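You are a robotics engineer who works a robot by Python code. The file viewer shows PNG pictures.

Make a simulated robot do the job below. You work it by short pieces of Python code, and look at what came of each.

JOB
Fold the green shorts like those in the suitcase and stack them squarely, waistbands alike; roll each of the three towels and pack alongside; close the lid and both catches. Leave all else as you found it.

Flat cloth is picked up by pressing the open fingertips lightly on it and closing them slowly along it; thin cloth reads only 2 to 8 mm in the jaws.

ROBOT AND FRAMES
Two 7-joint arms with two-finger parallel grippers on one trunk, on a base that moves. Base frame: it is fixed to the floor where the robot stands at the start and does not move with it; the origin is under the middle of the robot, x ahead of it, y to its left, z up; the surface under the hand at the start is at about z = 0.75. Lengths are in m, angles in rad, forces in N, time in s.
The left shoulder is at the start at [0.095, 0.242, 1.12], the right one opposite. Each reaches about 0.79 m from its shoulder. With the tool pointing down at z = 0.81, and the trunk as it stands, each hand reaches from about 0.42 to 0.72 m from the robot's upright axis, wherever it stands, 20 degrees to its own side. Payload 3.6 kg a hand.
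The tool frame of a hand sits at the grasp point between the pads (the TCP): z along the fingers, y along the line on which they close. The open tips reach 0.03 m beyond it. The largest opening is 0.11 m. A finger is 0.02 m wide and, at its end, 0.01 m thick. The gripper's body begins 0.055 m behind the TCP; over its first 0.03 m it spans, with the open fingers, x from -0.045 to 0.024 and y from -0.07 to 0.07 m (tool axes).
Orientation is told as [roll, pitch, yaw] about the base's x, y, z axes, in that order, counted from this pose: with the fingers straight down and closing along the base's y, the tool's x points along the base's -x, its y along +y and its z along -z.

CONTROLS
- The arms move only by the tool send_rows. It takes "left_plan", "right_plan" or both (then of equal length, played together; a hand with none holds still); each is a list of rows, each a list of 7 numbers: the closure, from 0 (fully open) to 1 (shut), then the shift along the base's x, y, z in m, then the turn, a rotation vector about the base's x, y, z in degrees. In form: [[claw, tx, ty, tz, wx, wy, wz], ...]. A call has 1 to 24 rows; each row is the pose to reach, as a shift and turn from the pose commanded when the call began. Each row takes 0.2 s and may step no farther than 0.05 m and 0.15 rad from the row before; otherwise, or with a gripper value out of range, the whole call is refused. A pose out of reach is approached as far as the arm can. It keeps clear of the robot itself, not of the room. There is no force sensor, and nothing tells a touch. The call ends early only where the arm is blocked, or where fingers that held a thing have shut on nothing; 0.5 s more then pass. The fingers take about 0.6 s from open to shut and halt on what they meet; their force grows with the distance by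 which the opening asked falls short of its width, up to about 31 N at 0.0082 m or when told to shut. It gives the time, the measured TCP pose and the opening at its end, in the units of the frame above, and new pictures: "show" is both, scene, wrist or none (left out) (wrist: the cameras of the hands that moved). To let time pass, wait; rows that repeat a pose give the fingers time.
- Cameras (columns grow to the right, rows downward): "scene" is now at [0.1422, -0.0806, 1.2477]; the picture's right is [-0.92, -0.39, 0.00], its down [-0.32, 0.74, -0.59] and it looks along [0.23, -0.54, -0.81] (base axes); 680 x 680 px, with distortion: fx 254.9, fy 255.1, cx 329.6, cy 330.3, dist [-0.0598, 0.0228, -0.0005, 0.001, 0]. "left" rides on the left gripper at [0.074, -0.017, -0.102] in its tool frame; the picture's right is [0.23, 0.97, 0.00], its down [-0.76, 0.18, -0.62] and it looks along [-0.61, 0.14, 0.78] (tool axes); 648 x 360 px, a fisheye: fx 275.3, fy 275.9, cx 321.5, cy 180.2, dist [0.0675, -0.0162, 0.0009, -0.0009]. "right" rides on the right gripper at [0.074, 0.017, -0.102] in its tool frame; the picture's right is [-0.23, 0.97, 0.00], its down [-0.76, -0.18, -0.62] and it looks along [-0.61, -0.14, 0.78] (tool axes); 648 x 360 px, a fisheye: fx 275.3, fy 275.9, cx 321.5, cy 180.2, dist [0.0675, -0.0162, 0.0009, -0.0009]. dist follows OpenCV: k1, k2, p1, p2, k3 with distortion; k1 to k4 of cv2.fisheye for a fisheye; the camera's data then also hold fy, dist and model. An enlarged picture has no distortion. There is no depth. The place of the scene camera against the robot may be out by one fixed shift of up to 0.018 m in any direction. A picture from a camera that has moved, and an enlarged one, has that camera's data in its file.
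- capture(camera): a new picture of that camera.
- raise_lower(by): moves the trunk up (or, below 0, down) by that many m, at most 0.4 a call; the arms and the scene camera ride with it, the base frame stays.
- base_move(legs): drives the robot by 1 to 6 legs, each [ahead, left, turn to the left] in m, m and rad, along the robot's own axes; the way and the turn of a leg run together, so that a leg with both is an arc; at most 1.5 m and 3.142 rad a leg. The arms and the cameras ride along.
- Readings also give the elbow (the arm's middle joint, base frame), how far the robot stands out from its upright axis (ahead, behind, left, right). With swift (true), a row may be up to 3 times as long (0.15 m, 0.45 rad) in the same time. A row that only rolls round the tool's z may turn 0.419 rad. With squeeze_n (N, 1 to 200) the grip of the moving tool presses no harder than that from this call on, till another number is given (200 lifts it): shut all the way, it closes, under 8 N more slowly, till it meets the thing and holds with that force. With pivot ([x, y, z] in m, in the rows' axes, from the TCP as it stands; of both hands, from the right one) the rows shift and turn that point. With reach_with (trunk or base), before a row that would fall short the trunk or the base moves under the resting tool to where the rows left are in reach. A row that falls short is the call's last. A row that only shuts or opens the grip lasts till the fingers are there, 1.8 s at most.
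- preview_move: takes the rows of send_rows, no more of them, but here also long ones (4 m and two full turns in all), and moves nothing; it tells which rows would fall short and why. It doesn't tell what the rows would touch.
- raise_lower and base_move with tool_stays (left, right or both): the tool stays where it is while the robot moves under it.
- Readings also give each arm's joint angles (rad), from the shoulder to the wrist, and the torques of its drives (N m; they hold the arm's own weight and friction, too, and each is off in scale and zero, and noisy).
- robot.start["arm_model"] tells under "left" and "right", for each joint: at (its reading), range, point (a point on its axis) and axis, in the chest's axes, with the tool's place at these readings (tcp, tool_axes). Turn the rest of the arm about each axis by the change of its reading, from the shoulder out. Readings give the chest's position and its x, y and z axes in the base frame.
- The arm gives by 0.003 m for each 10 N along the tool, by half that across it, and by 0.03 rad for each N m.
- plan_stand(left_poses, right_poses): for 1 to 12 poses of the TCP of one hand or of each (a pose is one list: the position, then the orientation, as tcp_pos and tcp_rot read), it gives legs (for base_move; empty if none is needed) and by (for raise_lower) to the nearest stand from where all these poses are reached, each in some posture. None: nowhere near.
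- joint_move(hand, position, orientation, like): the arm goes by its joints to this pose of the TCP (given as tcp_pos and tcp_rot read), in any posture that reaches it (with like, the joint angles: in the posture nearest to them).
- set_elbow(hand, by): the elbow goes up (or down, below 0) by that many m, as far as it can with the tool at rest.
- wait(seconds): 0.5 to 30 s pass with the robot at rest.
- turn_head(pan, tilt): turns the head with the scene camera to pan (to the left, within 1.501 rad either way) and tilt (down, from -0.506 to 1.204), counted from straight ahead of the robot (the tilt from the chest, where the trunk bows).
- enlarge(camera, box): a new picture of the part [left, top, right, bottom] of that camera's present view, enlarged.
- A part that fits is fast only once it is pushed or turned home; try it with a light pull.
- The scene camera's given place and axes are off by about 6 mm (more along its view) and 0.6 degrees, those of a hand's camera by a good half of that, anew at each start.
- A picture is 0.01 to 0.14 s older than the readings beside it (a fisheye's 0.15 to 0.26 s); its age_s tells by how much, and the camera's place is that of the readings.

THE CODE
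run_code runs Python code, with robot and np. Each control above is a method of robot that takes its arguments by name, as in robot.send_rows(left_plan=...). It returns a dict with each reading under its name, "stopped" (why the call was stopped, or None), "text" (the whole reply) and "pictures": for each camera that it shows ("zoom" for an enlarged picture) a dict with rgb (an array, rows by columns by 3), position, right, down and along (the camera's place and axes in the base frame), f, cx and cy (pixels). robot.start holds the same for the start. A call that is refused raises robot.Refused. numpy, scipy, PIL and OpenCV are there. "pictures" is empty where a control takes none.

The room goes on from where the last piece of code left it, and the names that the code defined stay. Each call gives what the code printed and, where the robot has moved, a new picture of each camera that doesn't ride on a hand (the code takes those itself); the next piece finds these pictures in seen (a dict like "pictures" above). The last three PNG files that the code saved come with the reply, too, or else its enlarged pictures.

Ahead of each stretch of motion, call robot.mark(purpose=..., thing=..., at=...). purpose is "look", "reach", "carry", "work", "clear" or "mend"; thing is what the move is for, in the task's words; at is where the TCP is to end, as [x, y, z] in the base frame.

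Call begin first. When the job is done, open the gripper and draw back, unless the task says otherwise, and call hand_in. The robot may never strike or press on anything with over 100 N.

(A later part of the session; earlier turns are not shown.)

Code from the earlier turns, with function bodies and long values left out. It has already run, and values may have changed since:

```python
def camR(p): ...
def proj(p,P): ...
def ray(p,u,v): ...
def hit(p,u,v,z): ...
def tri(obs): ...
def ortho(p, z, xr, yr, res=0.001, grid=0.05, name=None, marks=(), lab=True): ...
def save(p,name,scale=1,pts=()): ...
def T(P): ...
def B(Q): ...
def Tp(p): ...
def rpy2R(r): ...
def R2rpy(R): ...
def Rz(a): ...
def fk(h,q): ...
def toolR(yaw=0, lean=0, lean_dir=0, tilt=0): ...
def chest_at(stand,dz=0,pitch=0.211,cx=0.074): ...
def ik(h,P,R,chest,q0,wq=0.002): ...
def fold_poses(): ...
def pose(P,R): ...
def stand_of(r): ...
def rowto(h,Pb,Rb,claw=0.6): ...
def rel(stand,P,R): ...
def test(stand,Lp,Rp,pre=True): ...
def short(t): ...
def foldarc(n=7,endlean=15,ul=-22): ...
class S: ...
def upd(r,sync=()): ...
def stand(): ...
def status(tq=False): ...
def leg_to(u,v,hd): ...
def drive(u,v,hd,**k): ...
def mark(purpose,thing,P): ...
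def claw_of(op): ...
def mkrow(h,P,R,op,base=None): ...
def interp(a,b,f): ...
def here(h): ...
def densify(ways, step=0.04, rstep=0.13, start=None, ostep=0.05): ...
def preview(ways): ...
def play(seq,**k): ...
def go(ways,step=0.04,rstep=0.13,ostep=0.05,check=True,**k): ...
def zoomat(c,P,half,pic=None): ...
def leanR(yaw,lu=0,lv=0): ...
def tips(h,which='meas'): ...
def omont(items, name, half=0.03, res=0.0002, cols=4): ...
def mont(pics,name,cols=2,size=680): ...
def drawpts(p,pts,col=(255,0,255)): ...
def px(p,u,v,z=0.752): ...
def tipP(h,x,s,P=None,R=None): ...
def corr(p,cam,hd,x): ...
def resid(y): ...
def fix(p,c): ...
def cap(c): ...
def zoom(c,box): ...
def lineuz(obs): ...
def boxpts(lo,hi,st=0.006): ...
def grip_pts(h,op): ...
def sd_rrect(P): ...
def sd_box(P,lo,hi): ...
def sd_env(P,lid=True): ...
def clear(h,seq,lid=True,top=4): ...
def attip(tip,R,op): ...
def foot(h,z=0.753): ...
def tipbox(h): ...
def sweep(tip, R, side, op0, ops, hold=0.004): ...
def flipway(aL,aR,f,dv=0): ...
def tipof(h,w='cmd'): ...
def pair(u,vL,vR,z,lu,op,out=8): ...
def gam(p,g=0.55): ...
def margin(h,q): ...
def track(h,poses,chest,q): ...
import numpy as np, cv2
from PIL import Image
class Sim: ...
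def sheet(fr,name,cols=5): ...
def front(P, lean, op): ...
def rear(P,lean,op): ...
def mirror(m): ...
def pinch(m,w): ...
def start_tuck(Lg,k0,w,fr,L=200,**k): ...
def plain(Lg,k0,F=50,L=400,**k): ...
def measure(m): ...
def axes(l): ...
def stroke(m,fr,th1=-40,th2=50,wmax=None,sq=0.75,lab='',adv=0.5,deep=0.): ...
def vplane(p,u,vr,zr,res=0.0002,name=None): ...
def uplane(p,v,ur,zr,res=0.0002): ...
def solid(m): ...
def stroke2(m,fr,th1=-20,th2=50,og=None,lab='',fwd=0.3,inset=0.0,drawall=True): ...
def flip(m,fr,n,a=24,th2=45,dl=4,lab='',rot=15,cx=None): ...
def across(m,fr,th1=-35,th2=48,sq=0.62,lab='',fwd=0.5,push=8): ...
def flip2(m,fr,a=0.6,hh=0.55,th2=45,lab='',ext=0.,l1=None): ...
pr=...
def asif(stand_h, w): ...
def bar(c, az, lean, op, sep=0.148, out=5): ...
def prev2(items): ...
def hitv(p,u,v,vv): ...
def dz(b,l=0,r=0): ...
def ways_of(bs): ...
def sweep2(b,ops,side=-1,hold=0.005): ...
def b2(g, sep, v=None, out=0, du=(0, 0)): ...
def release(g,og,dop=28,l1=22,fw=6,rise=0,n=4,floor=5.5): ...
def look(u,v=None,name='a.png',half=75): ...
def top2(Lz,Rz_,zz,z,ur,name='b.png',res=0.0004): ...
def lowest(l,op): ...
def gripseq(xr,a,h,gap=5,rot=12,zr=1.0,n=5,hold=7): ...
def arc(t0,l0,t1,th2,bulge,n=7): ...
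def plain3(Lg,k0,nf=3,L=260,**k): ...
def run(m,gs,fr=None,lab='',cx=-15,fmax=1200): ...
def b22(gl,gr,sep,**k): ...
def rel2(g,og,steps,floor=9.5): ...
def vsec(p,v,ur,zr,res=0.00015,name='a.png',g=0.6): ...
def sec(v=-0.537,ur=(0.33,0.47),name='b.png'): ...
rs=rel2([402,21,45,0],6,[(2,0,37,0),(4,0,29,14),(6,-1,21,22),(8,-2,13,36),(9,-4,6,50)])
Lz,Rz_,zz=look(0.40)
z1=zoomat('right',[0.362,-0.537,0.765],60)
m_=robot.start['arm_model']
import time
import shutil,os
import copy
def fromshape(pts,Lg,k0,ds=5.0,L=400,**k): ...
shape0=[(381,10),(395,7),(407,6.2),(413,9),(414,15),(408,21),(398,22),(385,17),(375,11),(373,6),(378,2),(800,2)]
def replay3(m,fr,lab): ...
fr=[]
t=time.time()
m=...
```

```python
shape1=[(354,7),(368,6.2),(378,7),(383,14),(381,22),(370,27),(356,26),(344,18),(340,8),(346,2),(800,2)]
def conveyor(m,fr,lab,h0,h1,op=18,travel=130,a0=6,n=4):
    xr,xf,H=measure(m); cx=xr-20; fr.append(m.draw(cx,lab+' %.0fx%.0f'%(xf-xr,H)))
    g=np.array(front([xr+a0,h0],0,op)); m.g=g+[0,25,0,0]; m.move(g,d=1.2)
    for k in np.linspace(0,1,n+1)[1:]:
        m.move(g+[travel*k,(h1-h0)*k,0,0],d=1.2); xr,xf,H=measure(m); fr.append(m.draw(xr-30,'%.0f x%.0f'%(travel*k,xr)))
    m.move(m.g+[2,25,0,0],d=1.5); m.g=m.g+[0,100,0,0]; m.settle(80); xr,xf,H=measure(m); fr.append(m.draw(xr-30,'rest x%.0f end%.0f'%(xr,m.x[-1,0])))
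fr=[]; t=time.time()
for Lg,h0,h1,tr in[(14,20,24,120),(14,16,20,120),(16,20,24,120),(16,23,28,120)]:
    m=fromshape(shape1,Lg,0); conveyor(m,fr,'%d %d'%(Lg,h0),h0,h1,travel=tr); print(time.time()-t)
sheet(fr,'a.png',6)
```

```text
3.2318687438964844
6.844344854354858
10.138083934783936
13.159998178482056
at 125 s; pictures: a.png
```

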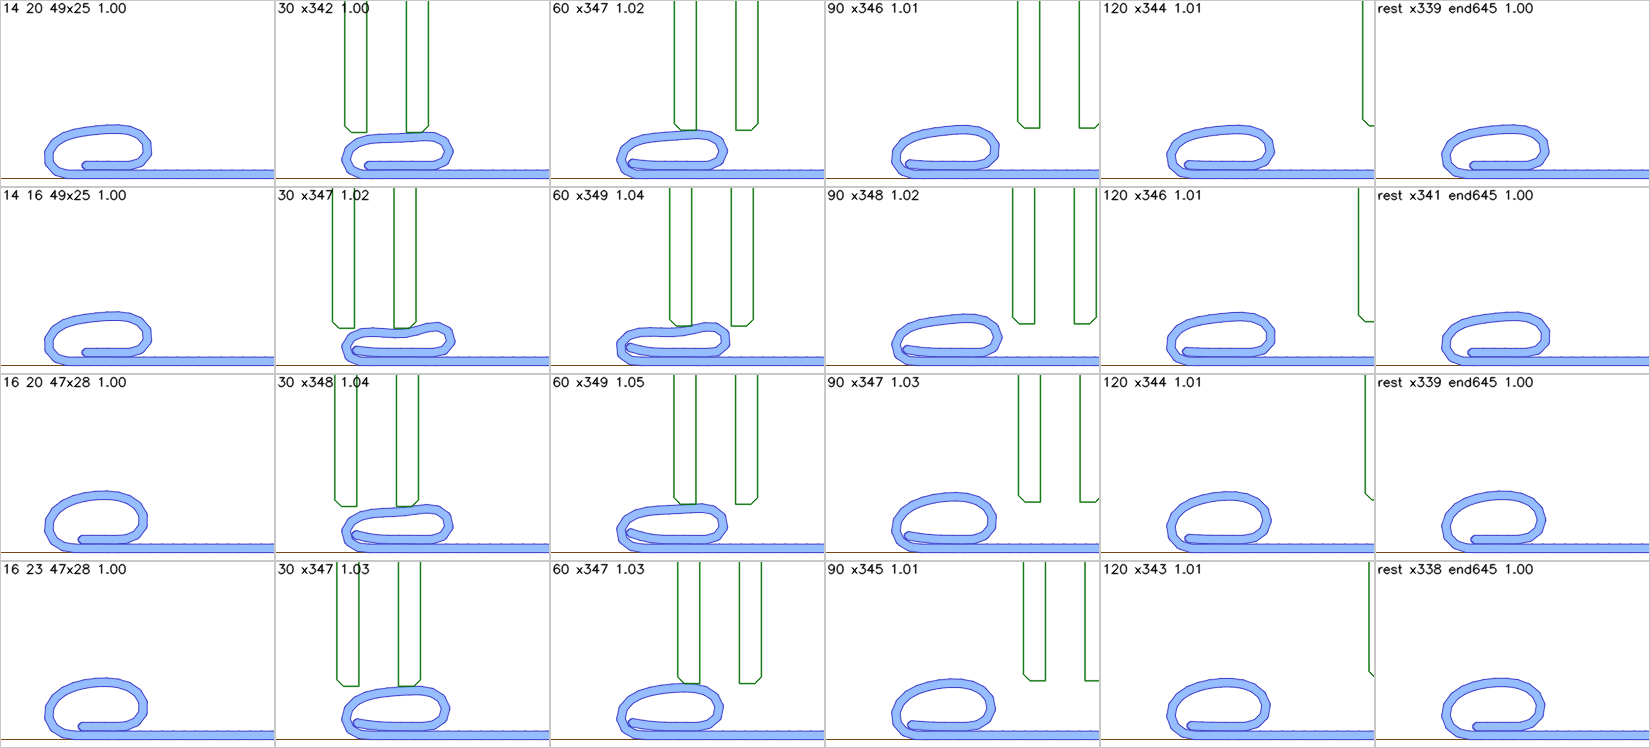

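```python
def flippath(t0,l0,back,trav,apex,hl,th2=45):
    # from the pinch pose: draw back, arc over, land
    ub=t0[0]-back; ul=ub-5+trav; h0=t0[1]
    return [np.array(g,float) for g in [(t0[0]-back*0.35,h0+(apex-h0)*0.2,l0+2,0),(t0[0]-back*0.75,h0+(apex-h0)*0.48,l0+6,0),(ub,h0+(apex-h0)*0.72,12,0),(ub+1,apex-2,18,0),
      (ub+(ul-ub)*0.25,apex,26,0),(ub+(ul-ub)*0.52,apex-(apex-hl)*0.25,34,0),(ub+(ul-ub)*0.8,apex-(apex-hl)*0.62,41,0),(ul,hl,th2,0)]]
def walk(pr,xr,a,h,hp,gap=5):
    # rear finger rests at pr on the roll; hand the hold over to the front finger, end in the pre-pinch pose
    pf=np.array([xr+a,hp]); o=max(pf[0]-pr[0],12.5)
    g0,gs=gripseq(xr,a,h,gap=gap,rot=4,n=6)
    seq=[rear(pr,-4,38),rear(pr,-13,34),rear(pr,-16,22),rear(pr,-8,o),front(pf+[0,-1],2,o),front(pf+[0,-3],11,o+6),front(pf+[0,-4],14,g0[3]*0.75),front(pf+[0,-4],9,g0[3]+3),front((pf+[0,-4]+[xr+a,h])/2,-4,g0[3]+3),g0]
    return [np.array(g,float) for g in seq],gs
def simflip(m,fr,gs,back,trav,apex,hl,og,hp,fw=2,draw=True):
    cx=measure(m)[0]-25
    for g in gs: m.move([g[0],g[1],g[2],max(g[3],og)],fmax=3000)
    og=m.g[3]; fr.append(m.draw(cx,'grip %.0f'%og))
    P=flippath(m.g[:2].copy(),m.g[2],back,trav,apex,hl)
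    for g in P: m.move([g[0],g[1],g[2],og],d=1.2)
    cx=measure(m)[0]-25; fr.append(m.draw(cx,'land'))
    f,up=axes(45); pr=P[-1][:2]-f*og/2; dh=hp-pr[1]
    R=rel2(P[-1],og,[(fw*0.2,0,37,og+3),(fw*0.4,0,29,og+9),(fw*0.6,dh*0.3,21,og+18),(fw*0.8,dh*0.6,12,og+30),(fw,dh,4,og+34)])
    for g in R: m.move(g)
    xr,xf,H=measure(m); fr.append(m.draw(cx,'rel %.0f..%.0f'%(xr-pr[0]-fw,xf-pr[0]-fw))); return pr+[fw,dh]
def letgo(m,fr):
    m2=copy.deepcopy(m); m2.move(m2.g+[2,25,0,0],d=1.5); m2.g=m2.g+[0,100,0,0]; m2.settle(80); xr,xf,H=measure(m2); fr.append(m2.draw(xr-25,'free %.0fx%.0f'%(xf-xr,H))); return m2
def full(Lg,fr,ds=5.,mu_c=0.7,trav=(47,50,54,58),af=0.62):
    m=fromshape(shape1,Lg,0,ds=ds,mu_c=mu_c); xr,xf,H=measure(m)
    g0,gs=gripseq(xr,(xf-xr)*af,8.5,rot=4,n=6); f_,up=axes(g0[2]); m.g=g0+np.r_[up*34,0,0]; m.move(g0,d=1.5); fr.append(m.draw(xr-25,'%d in'%Lg))
    for i in range(4):
        n=3+i
        pr=simflip(m,fr,gs,30,trav[i],36+3*i,20+2*i,7+2.5*i,4*(n+1)+2); letgo(m,fr)
        xr,xf,H=measure(m)
        if i<3:
            seq,gs=walk(pr,xr,(xf-xr)*af,4*(n+1)-3.5,pr[1])
            for j,g in enumerate(seq):
                m.move(g)
                if j==6: fr.append(m.draw(xr-25,'walk'))
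            fr.append(m.draw(xr-25,'in'))
    return m
fr=[]; t=time.time(); m=full(15,fr); print(time.time()-t); sheet(fr,'a.png',6)
```

```text
37.456878662109375
at 125 s; pictures: a.png
```

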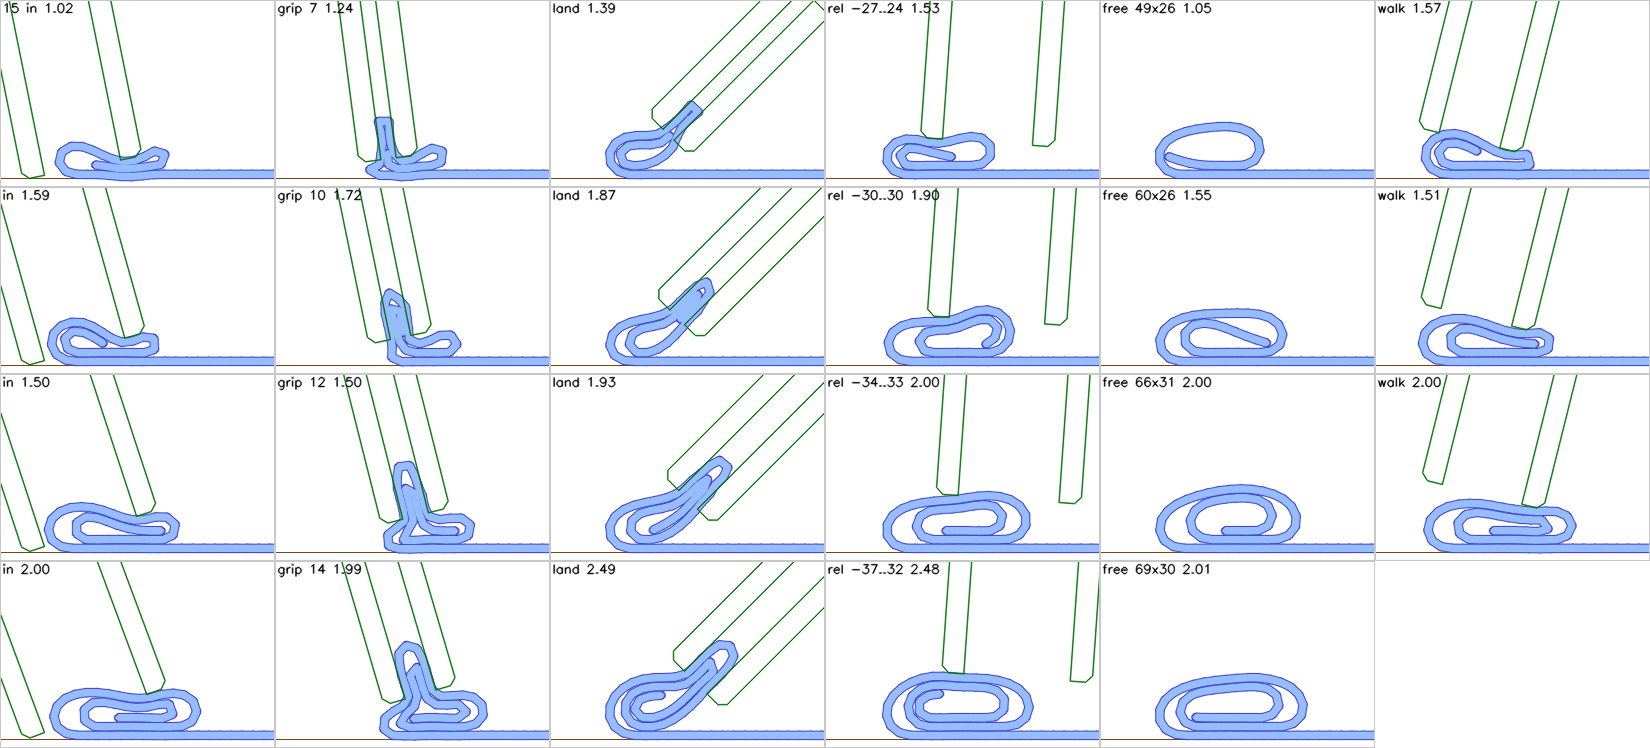

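```python
def walk2(pr,xr,a,h,gap=5,o=7,lf=8,rot=6,dn=3):
    pf=np.array([pr[0]+o,pr[1]]); a=max(a,pf[0]-xr-2)
    g0,gs=gripseq(xr,a,h,gap=gap,rot=rot,n=6); P=np.array([xr+a,h]); k=lambda t:pf+(P-pf)*t
    seq=[rear(pr,-4,38),rear(pr,-12,33),rear(pr,-15,19),rear(pr,-7,o),front(pf+[0,-dn*0.5],1,o+8),front(pf+[0,-dn],lf,o+21),front(pf+[0,-dn],lf-2,g0[3]+4),front(k(0.6),-2,g0[3]+4),front(k(0.85),max(-10,g0[2]),g0[3]+2),g0]
    return [np.array(g,float) for g in seq],gs
def full2(Lg,fr,ds=5.,mu_c=0.7,trav=(44,44,47,50,53),af=0.58,nf=5,fw=0,hp=(18,21,24,27,29),show=('rel','free')):
    m=fromshape(shape1,Lg,0,ds=ds,mu_c=mu_c); xr,xf,H=measure(m); log=[]
    g0,gs=gripseq(xr,(xf-xr)*0.6,8.5,rot=6,n=6); f_,up=axes(g0[2]); m.g=g0+np.r_[up*34,0,0]; m.move(g0,d=1.5)
    for i in range(nf):
        f2=[]; n=3+i*0.8
        pr=simflip(m,f2,gs,30,trav[i],36+3*i,20+2*i,7+2*i,hp[i],fw=fw); 
        xr,xf,H=measure(m); log.append((round(xf-xr),round(pr[0]-xr),round(m.x[-1,0]-xf),round(m.turns(),2)))
        fr+= [f2[2]]
        if i<nf-1:
            seq,gs=walk2(pr,xr,(xf-xr)*af,4*(n+1)-3.5)
            for g in seq: m.move(g,d=1.0)
    letgo(m,fr); print(Lg,ds,mu_c,trav,log); return m
fr=[]; t=time.time()
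m=full2(15,fr); m=full2(15,fr,trav=(38,38,40,43,46)); print(time.time()-t); sheet(fr,'a.png',6)
```

```text
15 5.0 0.7 (44, 44, 47, 50, 53) [(50, 25, 222, np.float64(1.54)), (61, 27, 182, np.float64(1.52)), (61, 30, 142, np.float64(2.0)), (61, 33, 98, np.float64(2.48)), (69, 38, 61, np.float64(2.53))]
15 5.0 0.7 (38, 38, 40, 43, 46) [(49, 22, 226, np.float64(1.54)), (55, 23, 192, np.float64(1.52)), (56, 26, 157, np.float64(2.0)), (55, 29, 119, np.float64(2.52)), (62, 31, 103, np.float64(2.45))]
74.91291737556458
at 125 s; pictures: a.png
```

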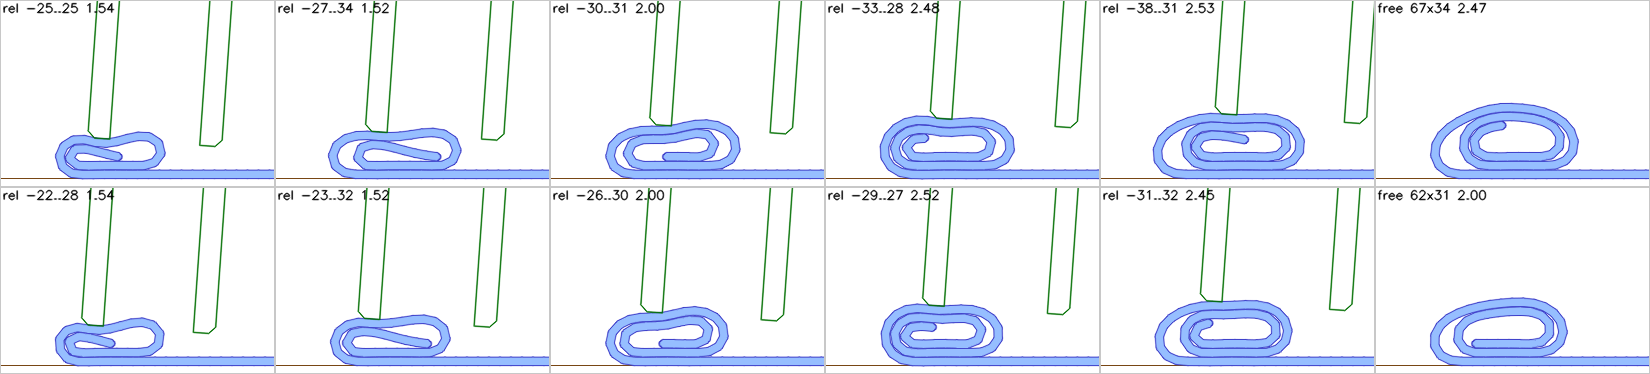

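```python
SEP=0.18
g0l,gsl=gripseq(337,31,7.5,rot=6,n=6); g0r,gsr=gripseq(338.5,29.5,7.5,rot=6,n=6)
f_,up=axes(g0l[2])
app=[b22(g0l+np.r_[up*34,0,2],g0r+np.r_[up*34,0,2],SEP),b22(g0l+np.r_[up*14,0,1],g0r+np.r_[up*14,0,1],SEP),b22(g0l,g0r,SEP)]
pin=[b22(a,b,SEP) for a,b in zip(gsl,gsr)]
P=flippath(gsl[-1][:2],gsl[-1][2],12,45,36,20); print(np.round(P,0))
print(preview(ways_of(app+pin+[b2(g,SEP) for g in P])))
mark('mend','blue towel',b2(g0r,SEP)[1][0])
play(ways_of(app)); status()
mark('work','blue towel',b2(P[-1],SEP)[1][0])
play(ways_of(pin)); status()
Lz,Rz_,zz=look(0.38); z1=sec(v=-0.540,ur=(0.32,0.44))
```

```text
[[360.  14.  -2.   0.]
 [356.  22.   2.   0.]
 [353.  28.  12.   0.]
 [354.  34.  18.   0.]
 [363.  36.  26.   0.]
 [373.  32.  34.   0.]
 [385.  26.  41.   0.]
 [393.  20.  45.   0.]]
every row is in reach
t 125.6 stopped None stand [-0.078 -0.415  0.215] chest z 1.1247
  left uvz [ 0.3437 -0.3225  0.7837] err mm [-1.1  0.   0.8] rot err [ 0.2 -0.3  0.1] open 0.038 q [1.873, 0.354, -2.203, 2.051, -2.332, 1.227, -0.073] elb [ 0.32 -0.08  1.13]
  right uvz [ 0.3448 -0.502   0.7856] err mm [-0.6  0.5  1.7] rot err [ 0.1 -0.2 -0. ] open 0.0355 q [1.332, 0.545, -1.595, 2.065, 1.511, -1.843, 0.56] elb [ 0.28 -0.79  1.  ]
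t 127.2 stopped None stand [-0.078 -0.415  0.215] chest z 1.1245
  left uvz [ 0.3611 -0.3232  0.7884] err mm [-1.4 -0.7  1.2] rot err [ 0.1 -0.1  0.2] open 0.0083 q [1.873, 0.363, -2.161, 1.93, -2.105, 1.203, -0.284] elb [ 0.32 -0.08  1.13]
  right uvz [ 0.3614 -0.5021  0.7891] err mm [-0.9  0.4  0.9] rot err [ 0.2 -0.1  0.1] open 0.0076 q [1.361, 0.525, -1.559, 1.948, 1.66, -1.824, 0.44] elb [ 0.28 -0.78  1.  ]
at 127 s; pictures: scene, a.png, b.png
```

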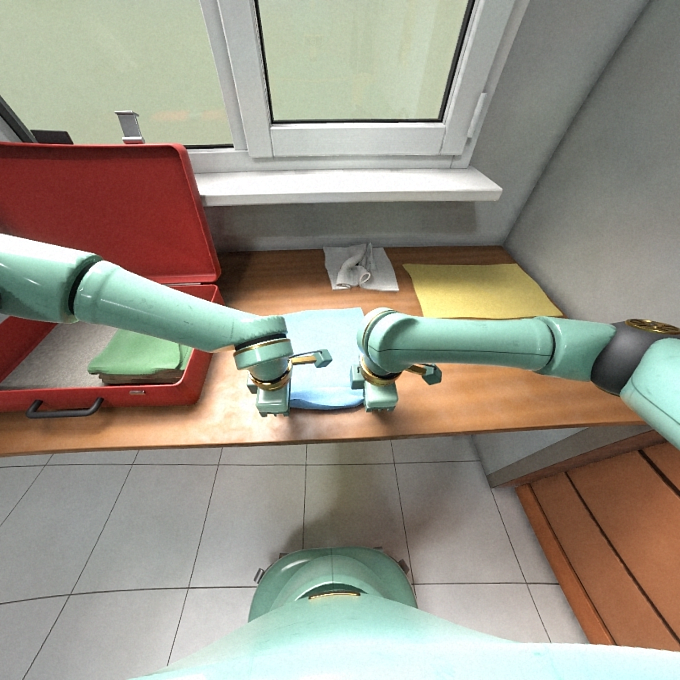

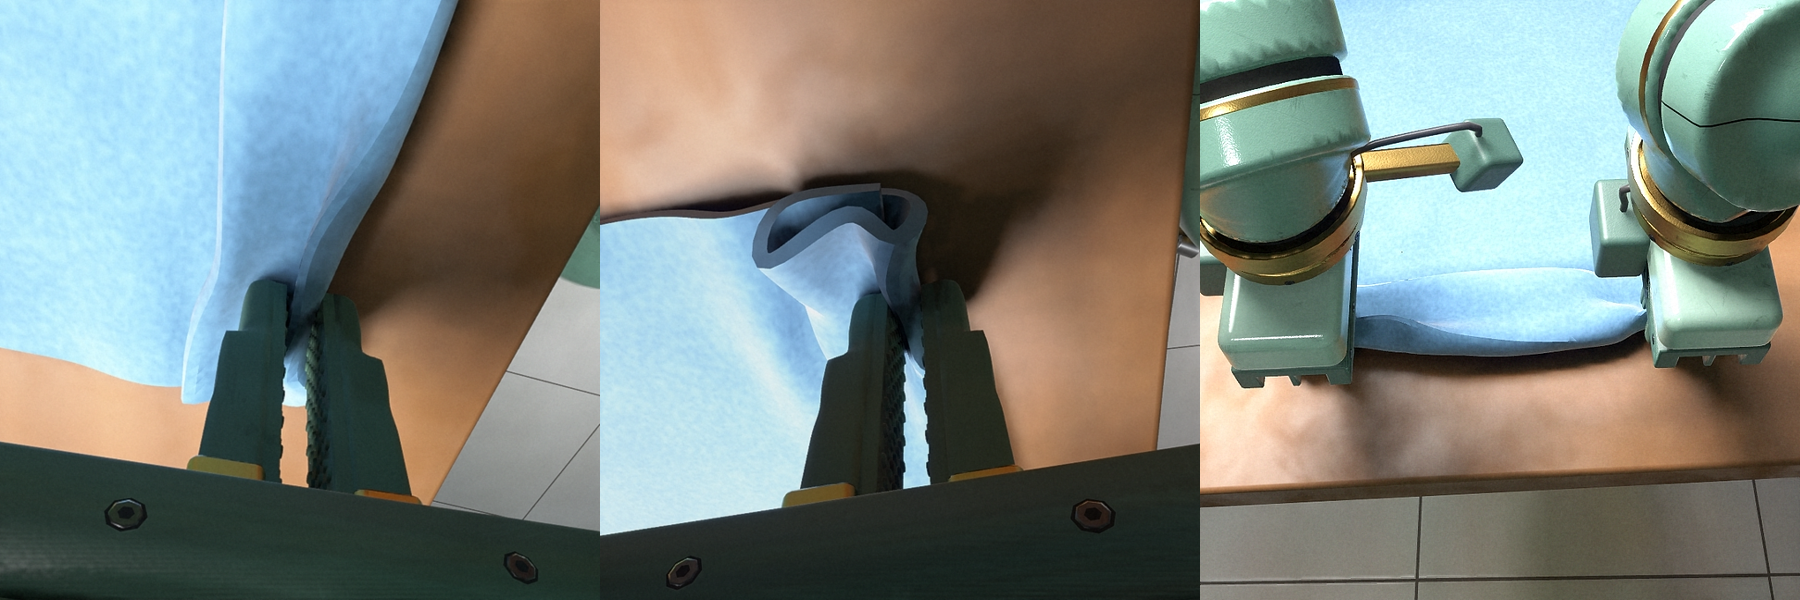

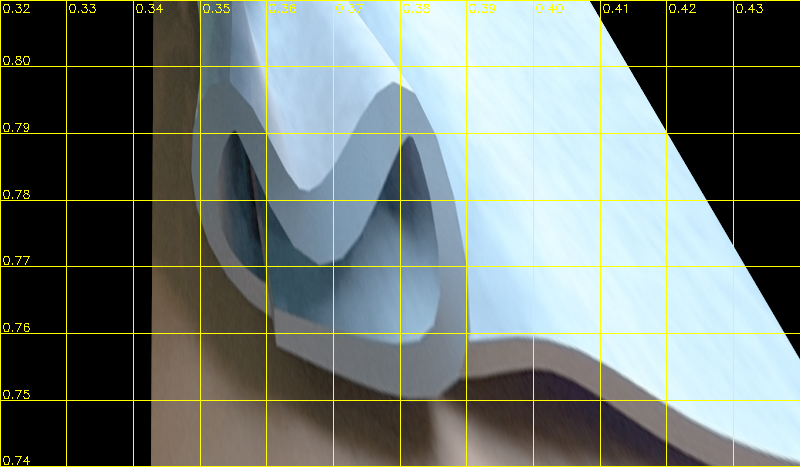

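```python
def relseq(gl,og,hp,fw=0):
    f,up=axes(gl[2]); pr=np.array(gl[:2])-f*og/2; dh=hp-pr[1]
    R=rel2(gl,og,[(fw*0.2,0,37,0),(fw*0.4,0,29,og+9),(fw*0.6,dh*0.3,21,og+18),(fw*0.8,dh*0.6,12.5,og+30),(fw,dh,4,og+34)])
    return R,pr+[fw,dh]
P=flippath(gsl[-1][:2],gsl[-1][2],12,47,36,20)
play(ways_of([b2(g,SEP) for g in P])); status()
Lz,Rz_,zz=look(0.39,name='a.png')
R_,pr=relseq(P[-1],7,18); print(pr)
play(ways_of([b2(g,SEP) for g in R_])); status()
Lz,Rz_,zz=look(0.39,name='b.png'); top2(Lz,Rz_,zz,0.762,(0.33,0.45),name='c.png')
```

```text
Traceback (most recent call last):
  File "code98", line 6, in <module>
    play(ways_of([b2(g,SEP) for g in P])); status()
    ~~~~^^^^^^^^^^^^^^^^^^^^^^^^^^^^^^^^^
Refused: row 3 steps farther than a row can; nothing moved
at 127 s; pictures: scene
```

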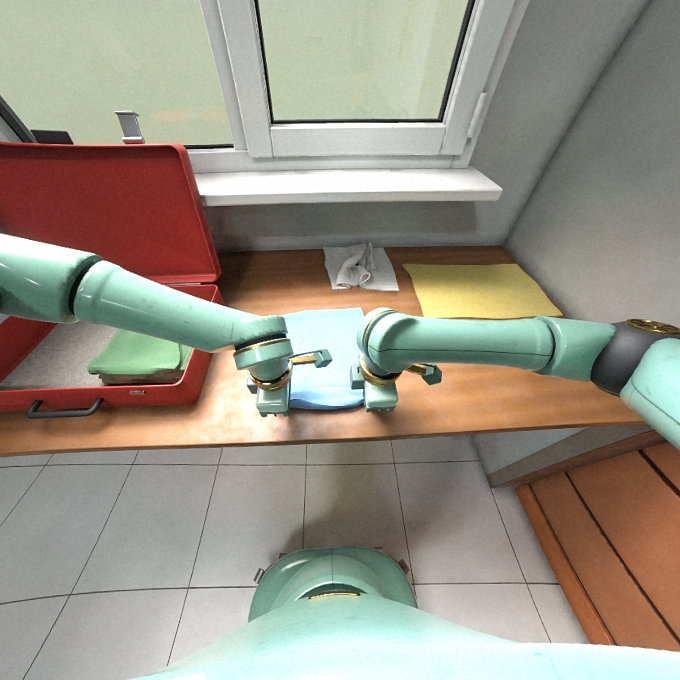

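```python
def flippath(t0,l0,back,trav,apex,hl,th2=45):
    ub=t0[0]-back; ul=ub-5+trav; h0=t0[1]
    pts=[(t0[0]-back*0.35,h0+(apex-h0)*0.2),(t0[0]-back*0.75,h0+(apex-h0)*0.48),(ub,h0+(apex-h0)*0.72),(ub+1,apex-2),(ub+(ul-ub)*0.25,apex),(ub+(ul-ub)*0.52,apex-(apex-hl)*0.25),(ub+(ul-ub)*0.8,apex-(apex-hl)*0.62),(ul,hl)]
    fs=np.array([0.10,0.22,0.35,0.49,0.63,0.77,0.90,1.0])
    return [np.array([p[0],p[1],l0+(th2-l0)*f,0]) for p,f in zip(pts,fs)]
P=flippath(gsl[-1][:2],gsl[-1][2],12,47,36,20)
play(ways_of([b2(g,SEP) for g in P])); status()
Lz,Rz_,zz=look(0.39,name='a.png')
R_,pr=relseq(P[-1],7,18); print(pr)
play(ways_of([b2(g,SEP) for g in R_])); status()
Lz,Rz_,zz=look(0.39,name='b.png'); top2(Lz,Rz_,zz,0.762,(0.33,0.45),name='c.png')
```

```text
t 129.2 stopped None stand [-0.078 -0.415  0.215] chest z 1.1246
  left uvz [ 0.4142 -0.3231  0.7909] err mm [-1.6 -0.6  0.7] rot err [-0.  -0.  -0.2] open 0.005 q [1.639, -0.014, -2.244, 0.686, -1.414, 2.128, -1.773] elb [ 0.33 -0.2   1.06]
  right uvz [ 0.4153 -0.5019  0.7913] err mm [-0.4  0.6  0.1] rot err [-0.1 -0.2 -0. ] open 0.004 q [1.461, 0.084, -1.66, 0.716, 2.833, -2.405, 0.016] elb [ 0.32 -0.65  1.02]
[392.0331  18.    ]
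t 130.7 stopped None stand [-0.078 -0.415  0.215] chest z 1.1243
  left uvz [ 0.4141 -0.322   0.7957] err mm [-0.4  0.5  0.2] rot err [ 0.   0.  -0.3] open 0.0409 q [1.869, 0.316, -2.135, 1.623, -1.773, 1.241, -0.696] elb [ 0.32 -0.1   1.13]
  right uvz [ 0.4144 -0.5026  0.7973] err mm [-0.2 -0.1  0.8] rot err [ 0.2 -0.2 -0.1] open 0.0416 q [1.45, 0.447, -1.553, 1.641, 1.887, -1.796, 0.197] elb [ 0.3  -0.76  1.03]
at 131 s; pictures: scene, a.png, b.png, c.png
```

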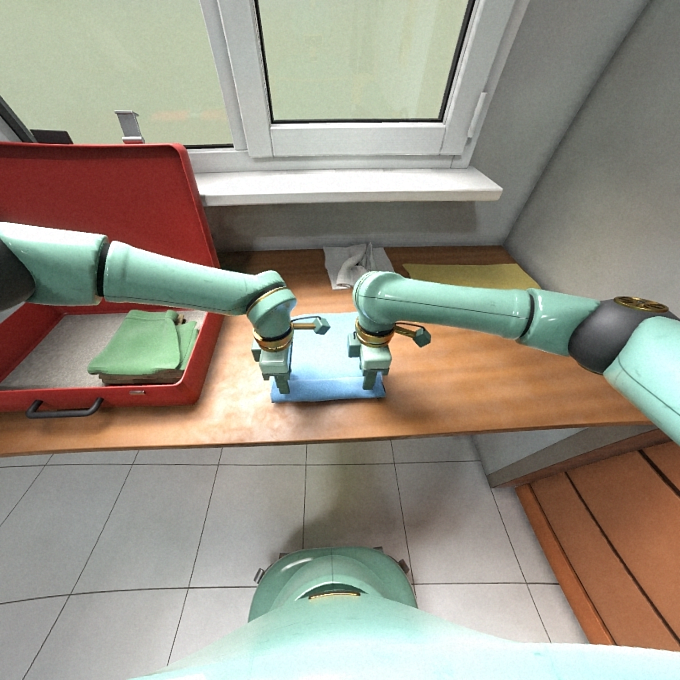

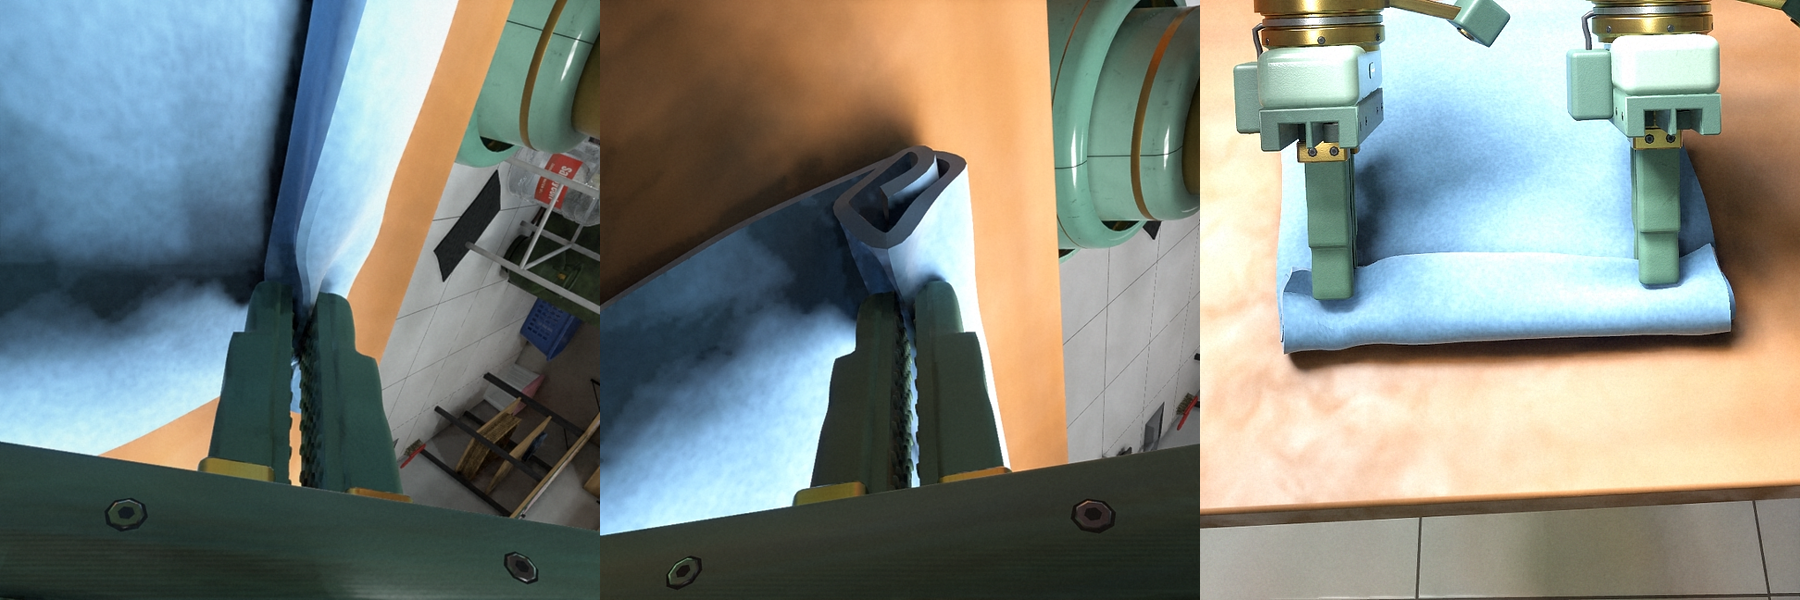

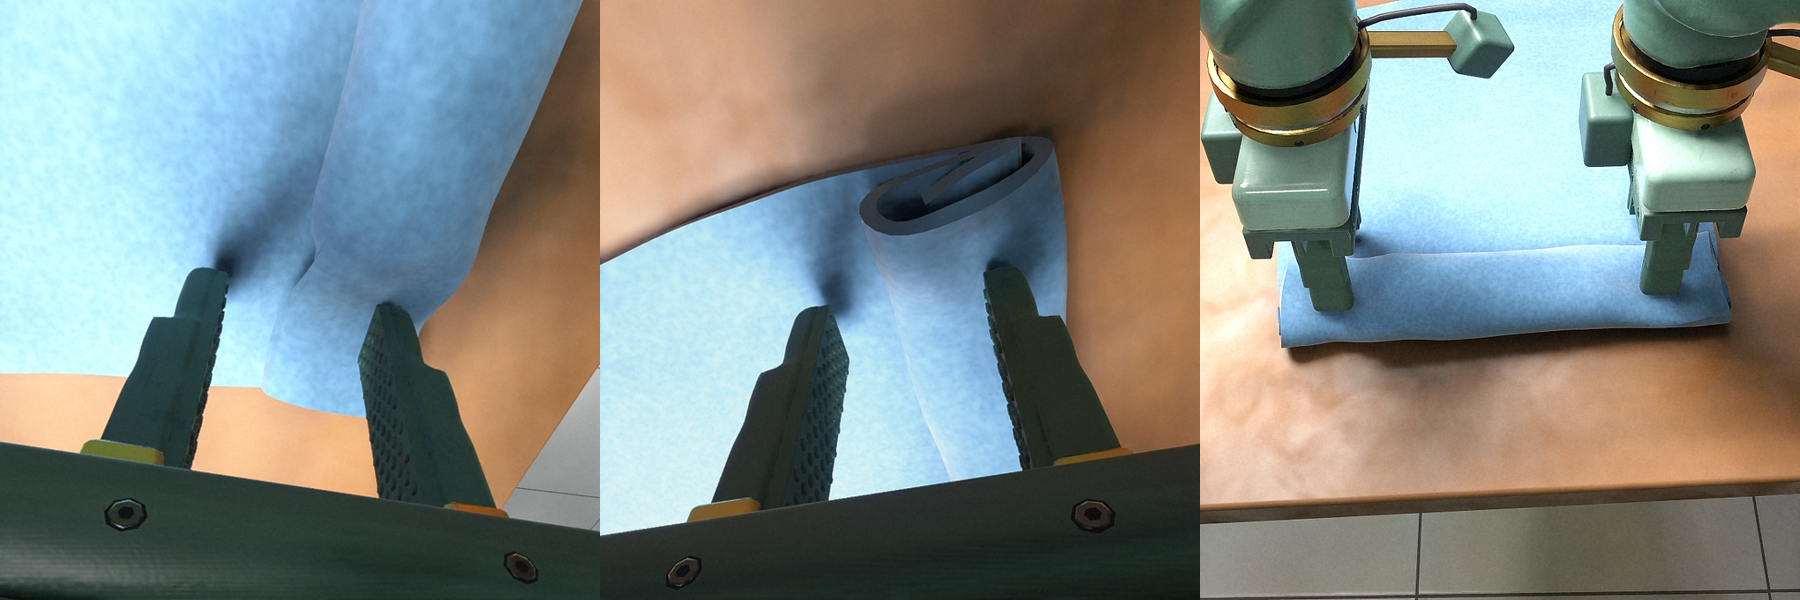

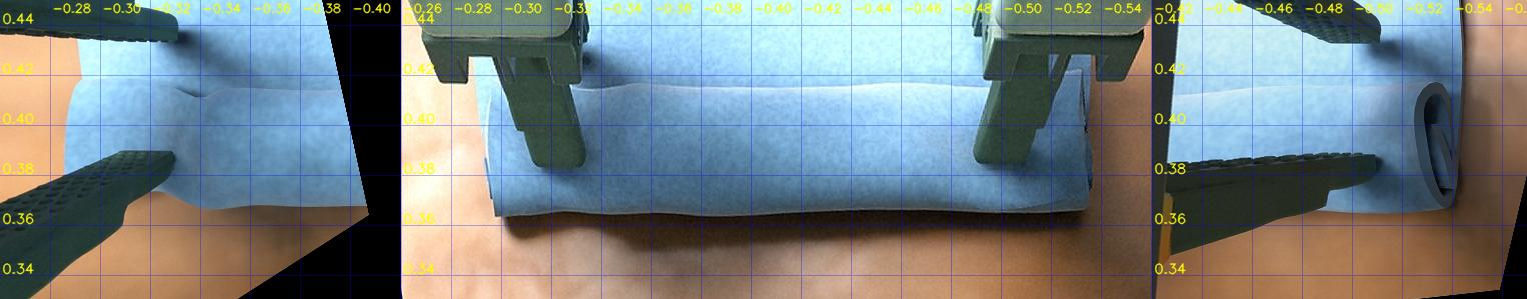

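```python
seq,gs=walk2(pr,363.5,30,10.5,gap=6,o=7,lf=8,rot=6,dn=3); print(np.round(seq,1)); print(np.round(gs,1))
mark('work','blue towel',b2(seq[-1],SEP)[1][0])
W_=ways_of([b2(g,SEP) for g in seq]); print(preview(W_))
play(W_); status()
Lz,Rz_,zz=look(0.39,name='a.png'); top2(Lz,Rz_,zz,0.762,(0.33,0.45),name='c.png')
```

```text
[[411.   19.3  -4.   38. ]
 [408.2  21.4 -12.   33. ]
 [401.2  20.5 -15.   19. ]
 [395.5  18.4  -7.    7. ]
 [391.5  16.6   1.   15. ]
 [385.2  16.9   8.   28. ]
 [376.9  17.3   6.   44.5]
 [375.6  12.7  -2.   44.5]
 [376.4   7.9 -10.   42.5]
 [377.3   6.1 -12.5  40.5]]
[[380.    6.9 -12.4  34.9]
 [382.7   7.8 -11.9  29.3]
 [385.4   8.7 -11.   23.7]
 [388.1   9.6  -9.9  18.2]
 [390.8  10.4  -8.4  12.6]
 [393.6  11.1  -6.5   0. ]
 [393.6  11.1  -6.5   0. ]]
every row is in reach
t 133.7 stopped None stand [-0.078 -0.415  0.215] chest z 1.125
  left uvz [ 0.3694 -0.3223  0.7847] err mm [-1.3  0.2  0.3] rot err [-0.  -0.2 -0.2] open 0.0414 q [1.92, 0.321, -2.255, 1.988, -2.297, 1.138, -0.063] elb [ 0.32 -0.09  1.14]
  right uvz [ 0.3693 -0.5017  0.7938] err mm [-1.5  0.8  8.4] rot err [-0.1  0.7  0.4] open 0.0398 q [1.407, 0.532, -1.628, 2.004, 1.518, -1.778, 0.496] elb [ 0.28 -0.79  1.02]
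at 134 s; pictures: scene, a.png, c.png
```

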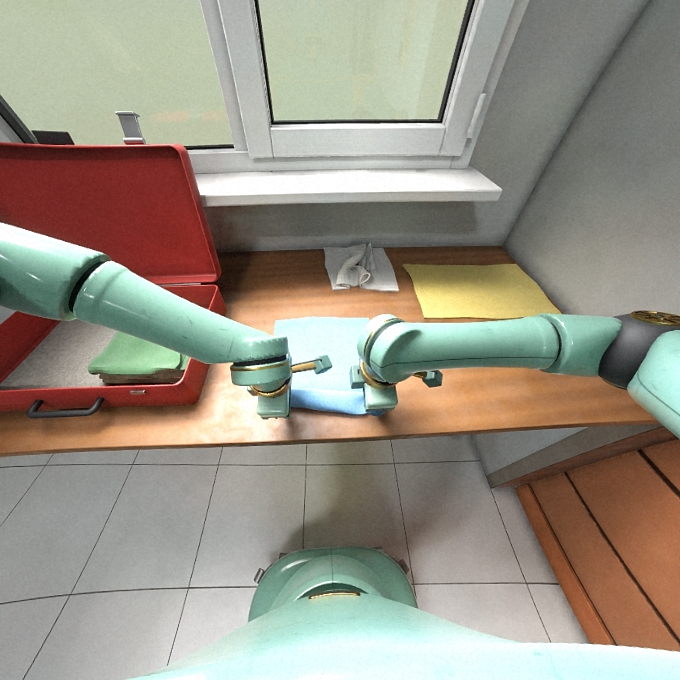

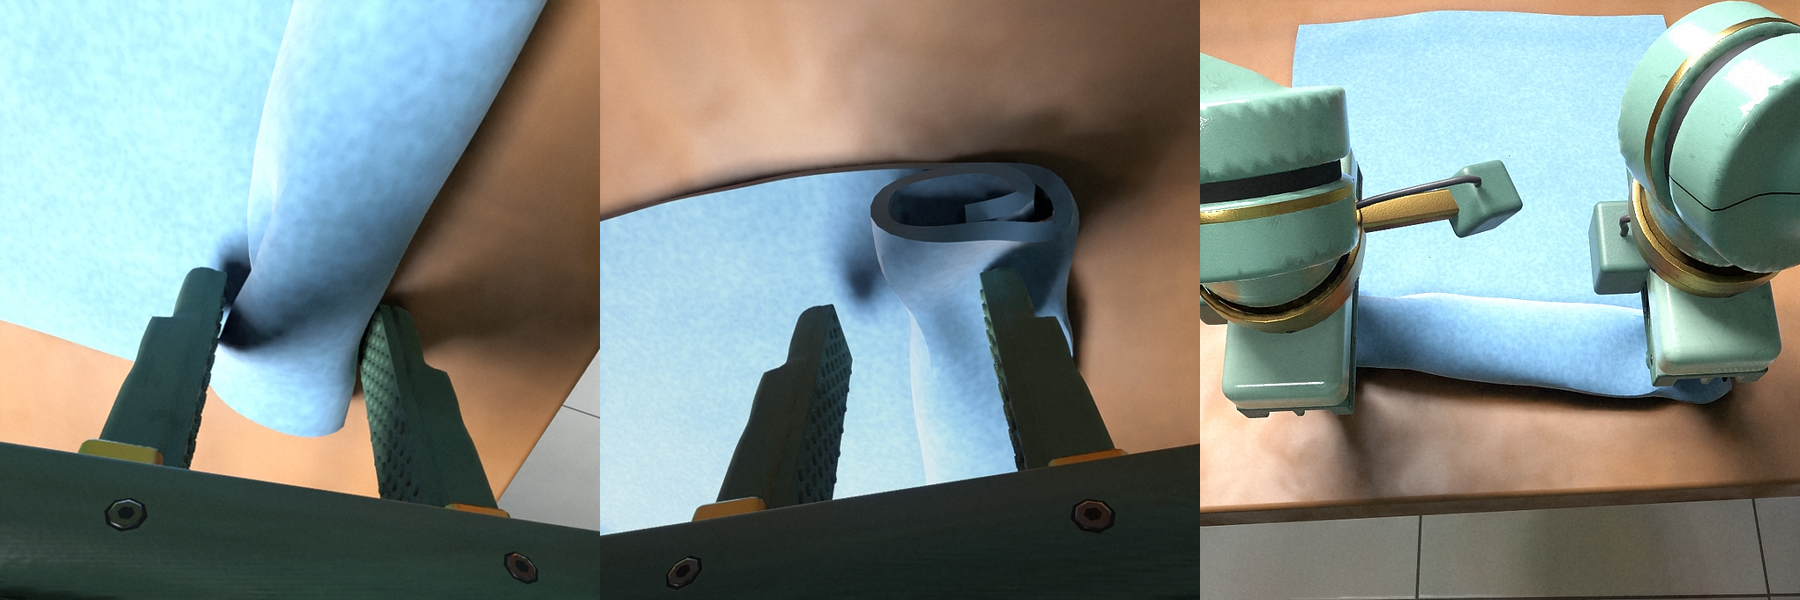

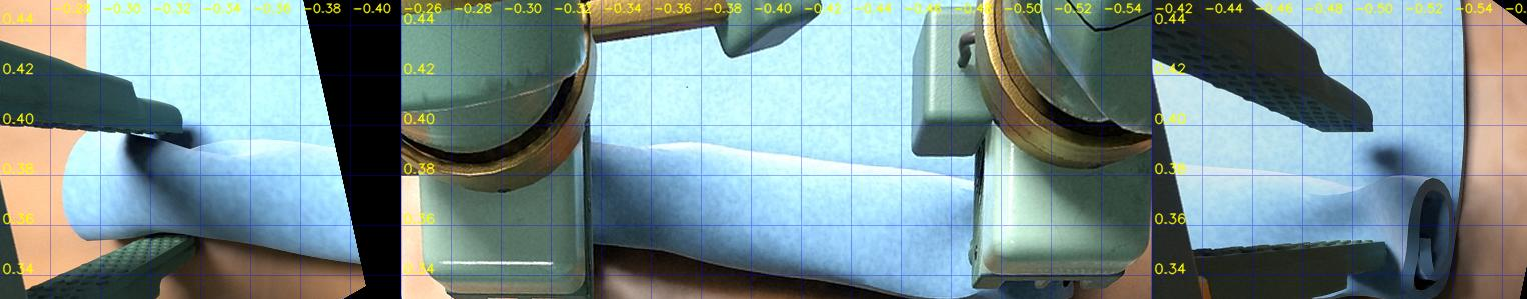

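```python
zz2=zoomat('scene',[0.46,-0.4125,0.755],85)
ortho(zz2,0.754,(0.30,0.64),(-0.58,-0.25),res=0.0004,grid=0.02,name='a.png')
z1=zoomat('right',[0.355,-0.533,0.768],60); vsec(z1,-0.531,(0.31,0.42),(0.74,0.80),name='b.png'); Image.fromarray(z1['rgb']).save('c.png')
```

```text
at 134 s; pictures: a.png, b.png, c.png
```

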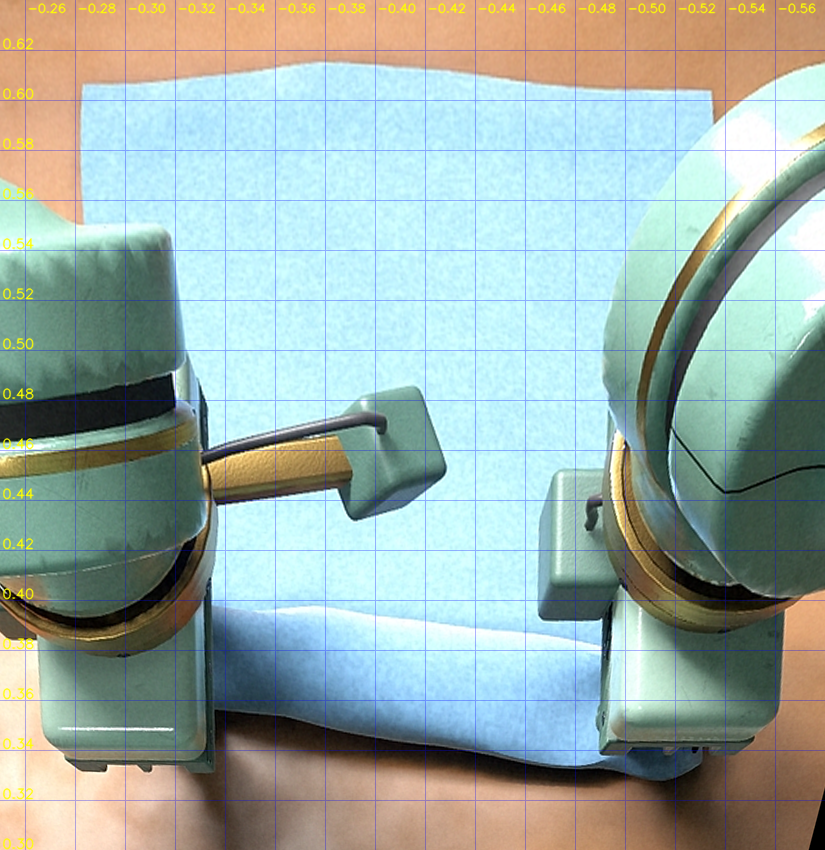

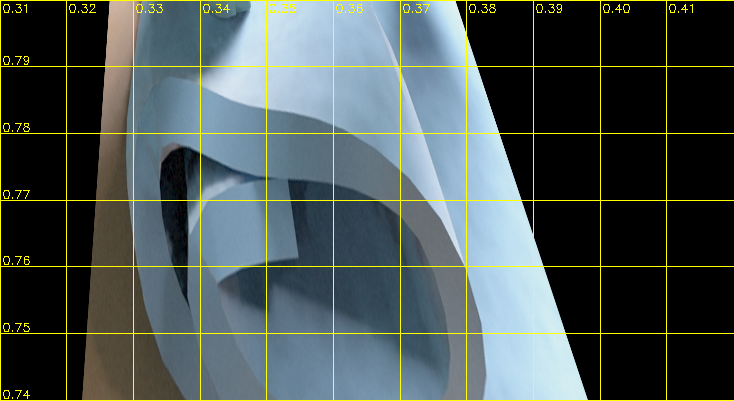

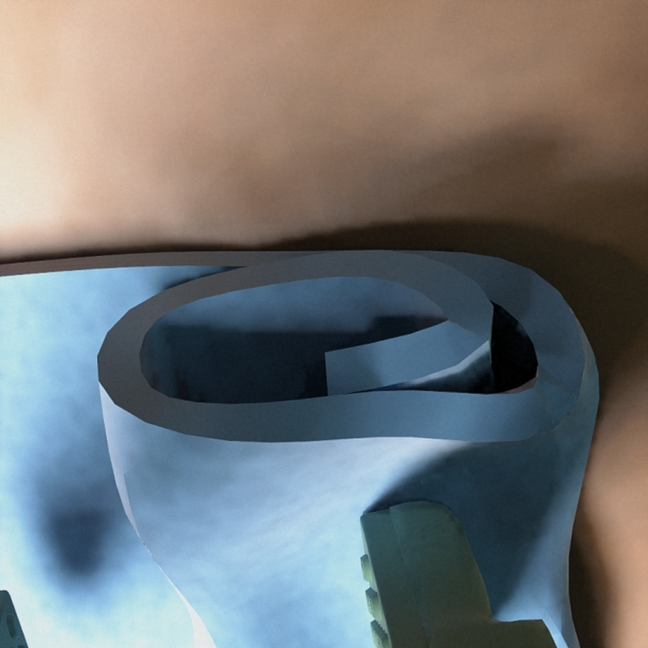

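```python
def one(h,gs_,sep=None): 
    i=0 if h=='left' else 1
    return {h:[b2(g,SEP if sep is None else sep)[i] for g in gs_]}
gR=np.array(seq[-1])+[0,9,0,0]
pl=[[377,16,-12.5,42],[374,29,-12.5,44],[366,35,-12.5,42]]
mark('mend','blue towel',b2([366,6,-12,40],SEP)[0][0])
W_={**one('left',pl),**one('right',[gR]*3)}
play(W_); status()
Lz,Rz_,zz=look(0.39,name='a.png'); top2(Lz,Rz_,zz,0.762,(0.31,0.43),name='c.png')
```

```text
t 134.9 stopped None stand [-0.078 -0.415  0.215] chest z 1.1246
  left uvz [ 0.3593 -0.3222  0.8137] err mm [-0.2  0.3  0.4] rot err [-0.1 -0.2 -0.1] open 0.0423 q [1.99, 0.344, -2.227, 2.073, -2.265, 1.183, -0.058] elb [ 0.32 -0.08  1.17]
  right uvz [ 0.3695 -0.5023  0.7964] err mm [-1.3  0.2  2. ] rot err [-0.   0.3  0.1] open 0.0401 q [1.412, 0.536, -1.63, 2.016, 1.518, -1.782, 0.51] elb [ 0.28 -0.79  1.02]
at 135 s; pictures: scene, a.png, c.png
```

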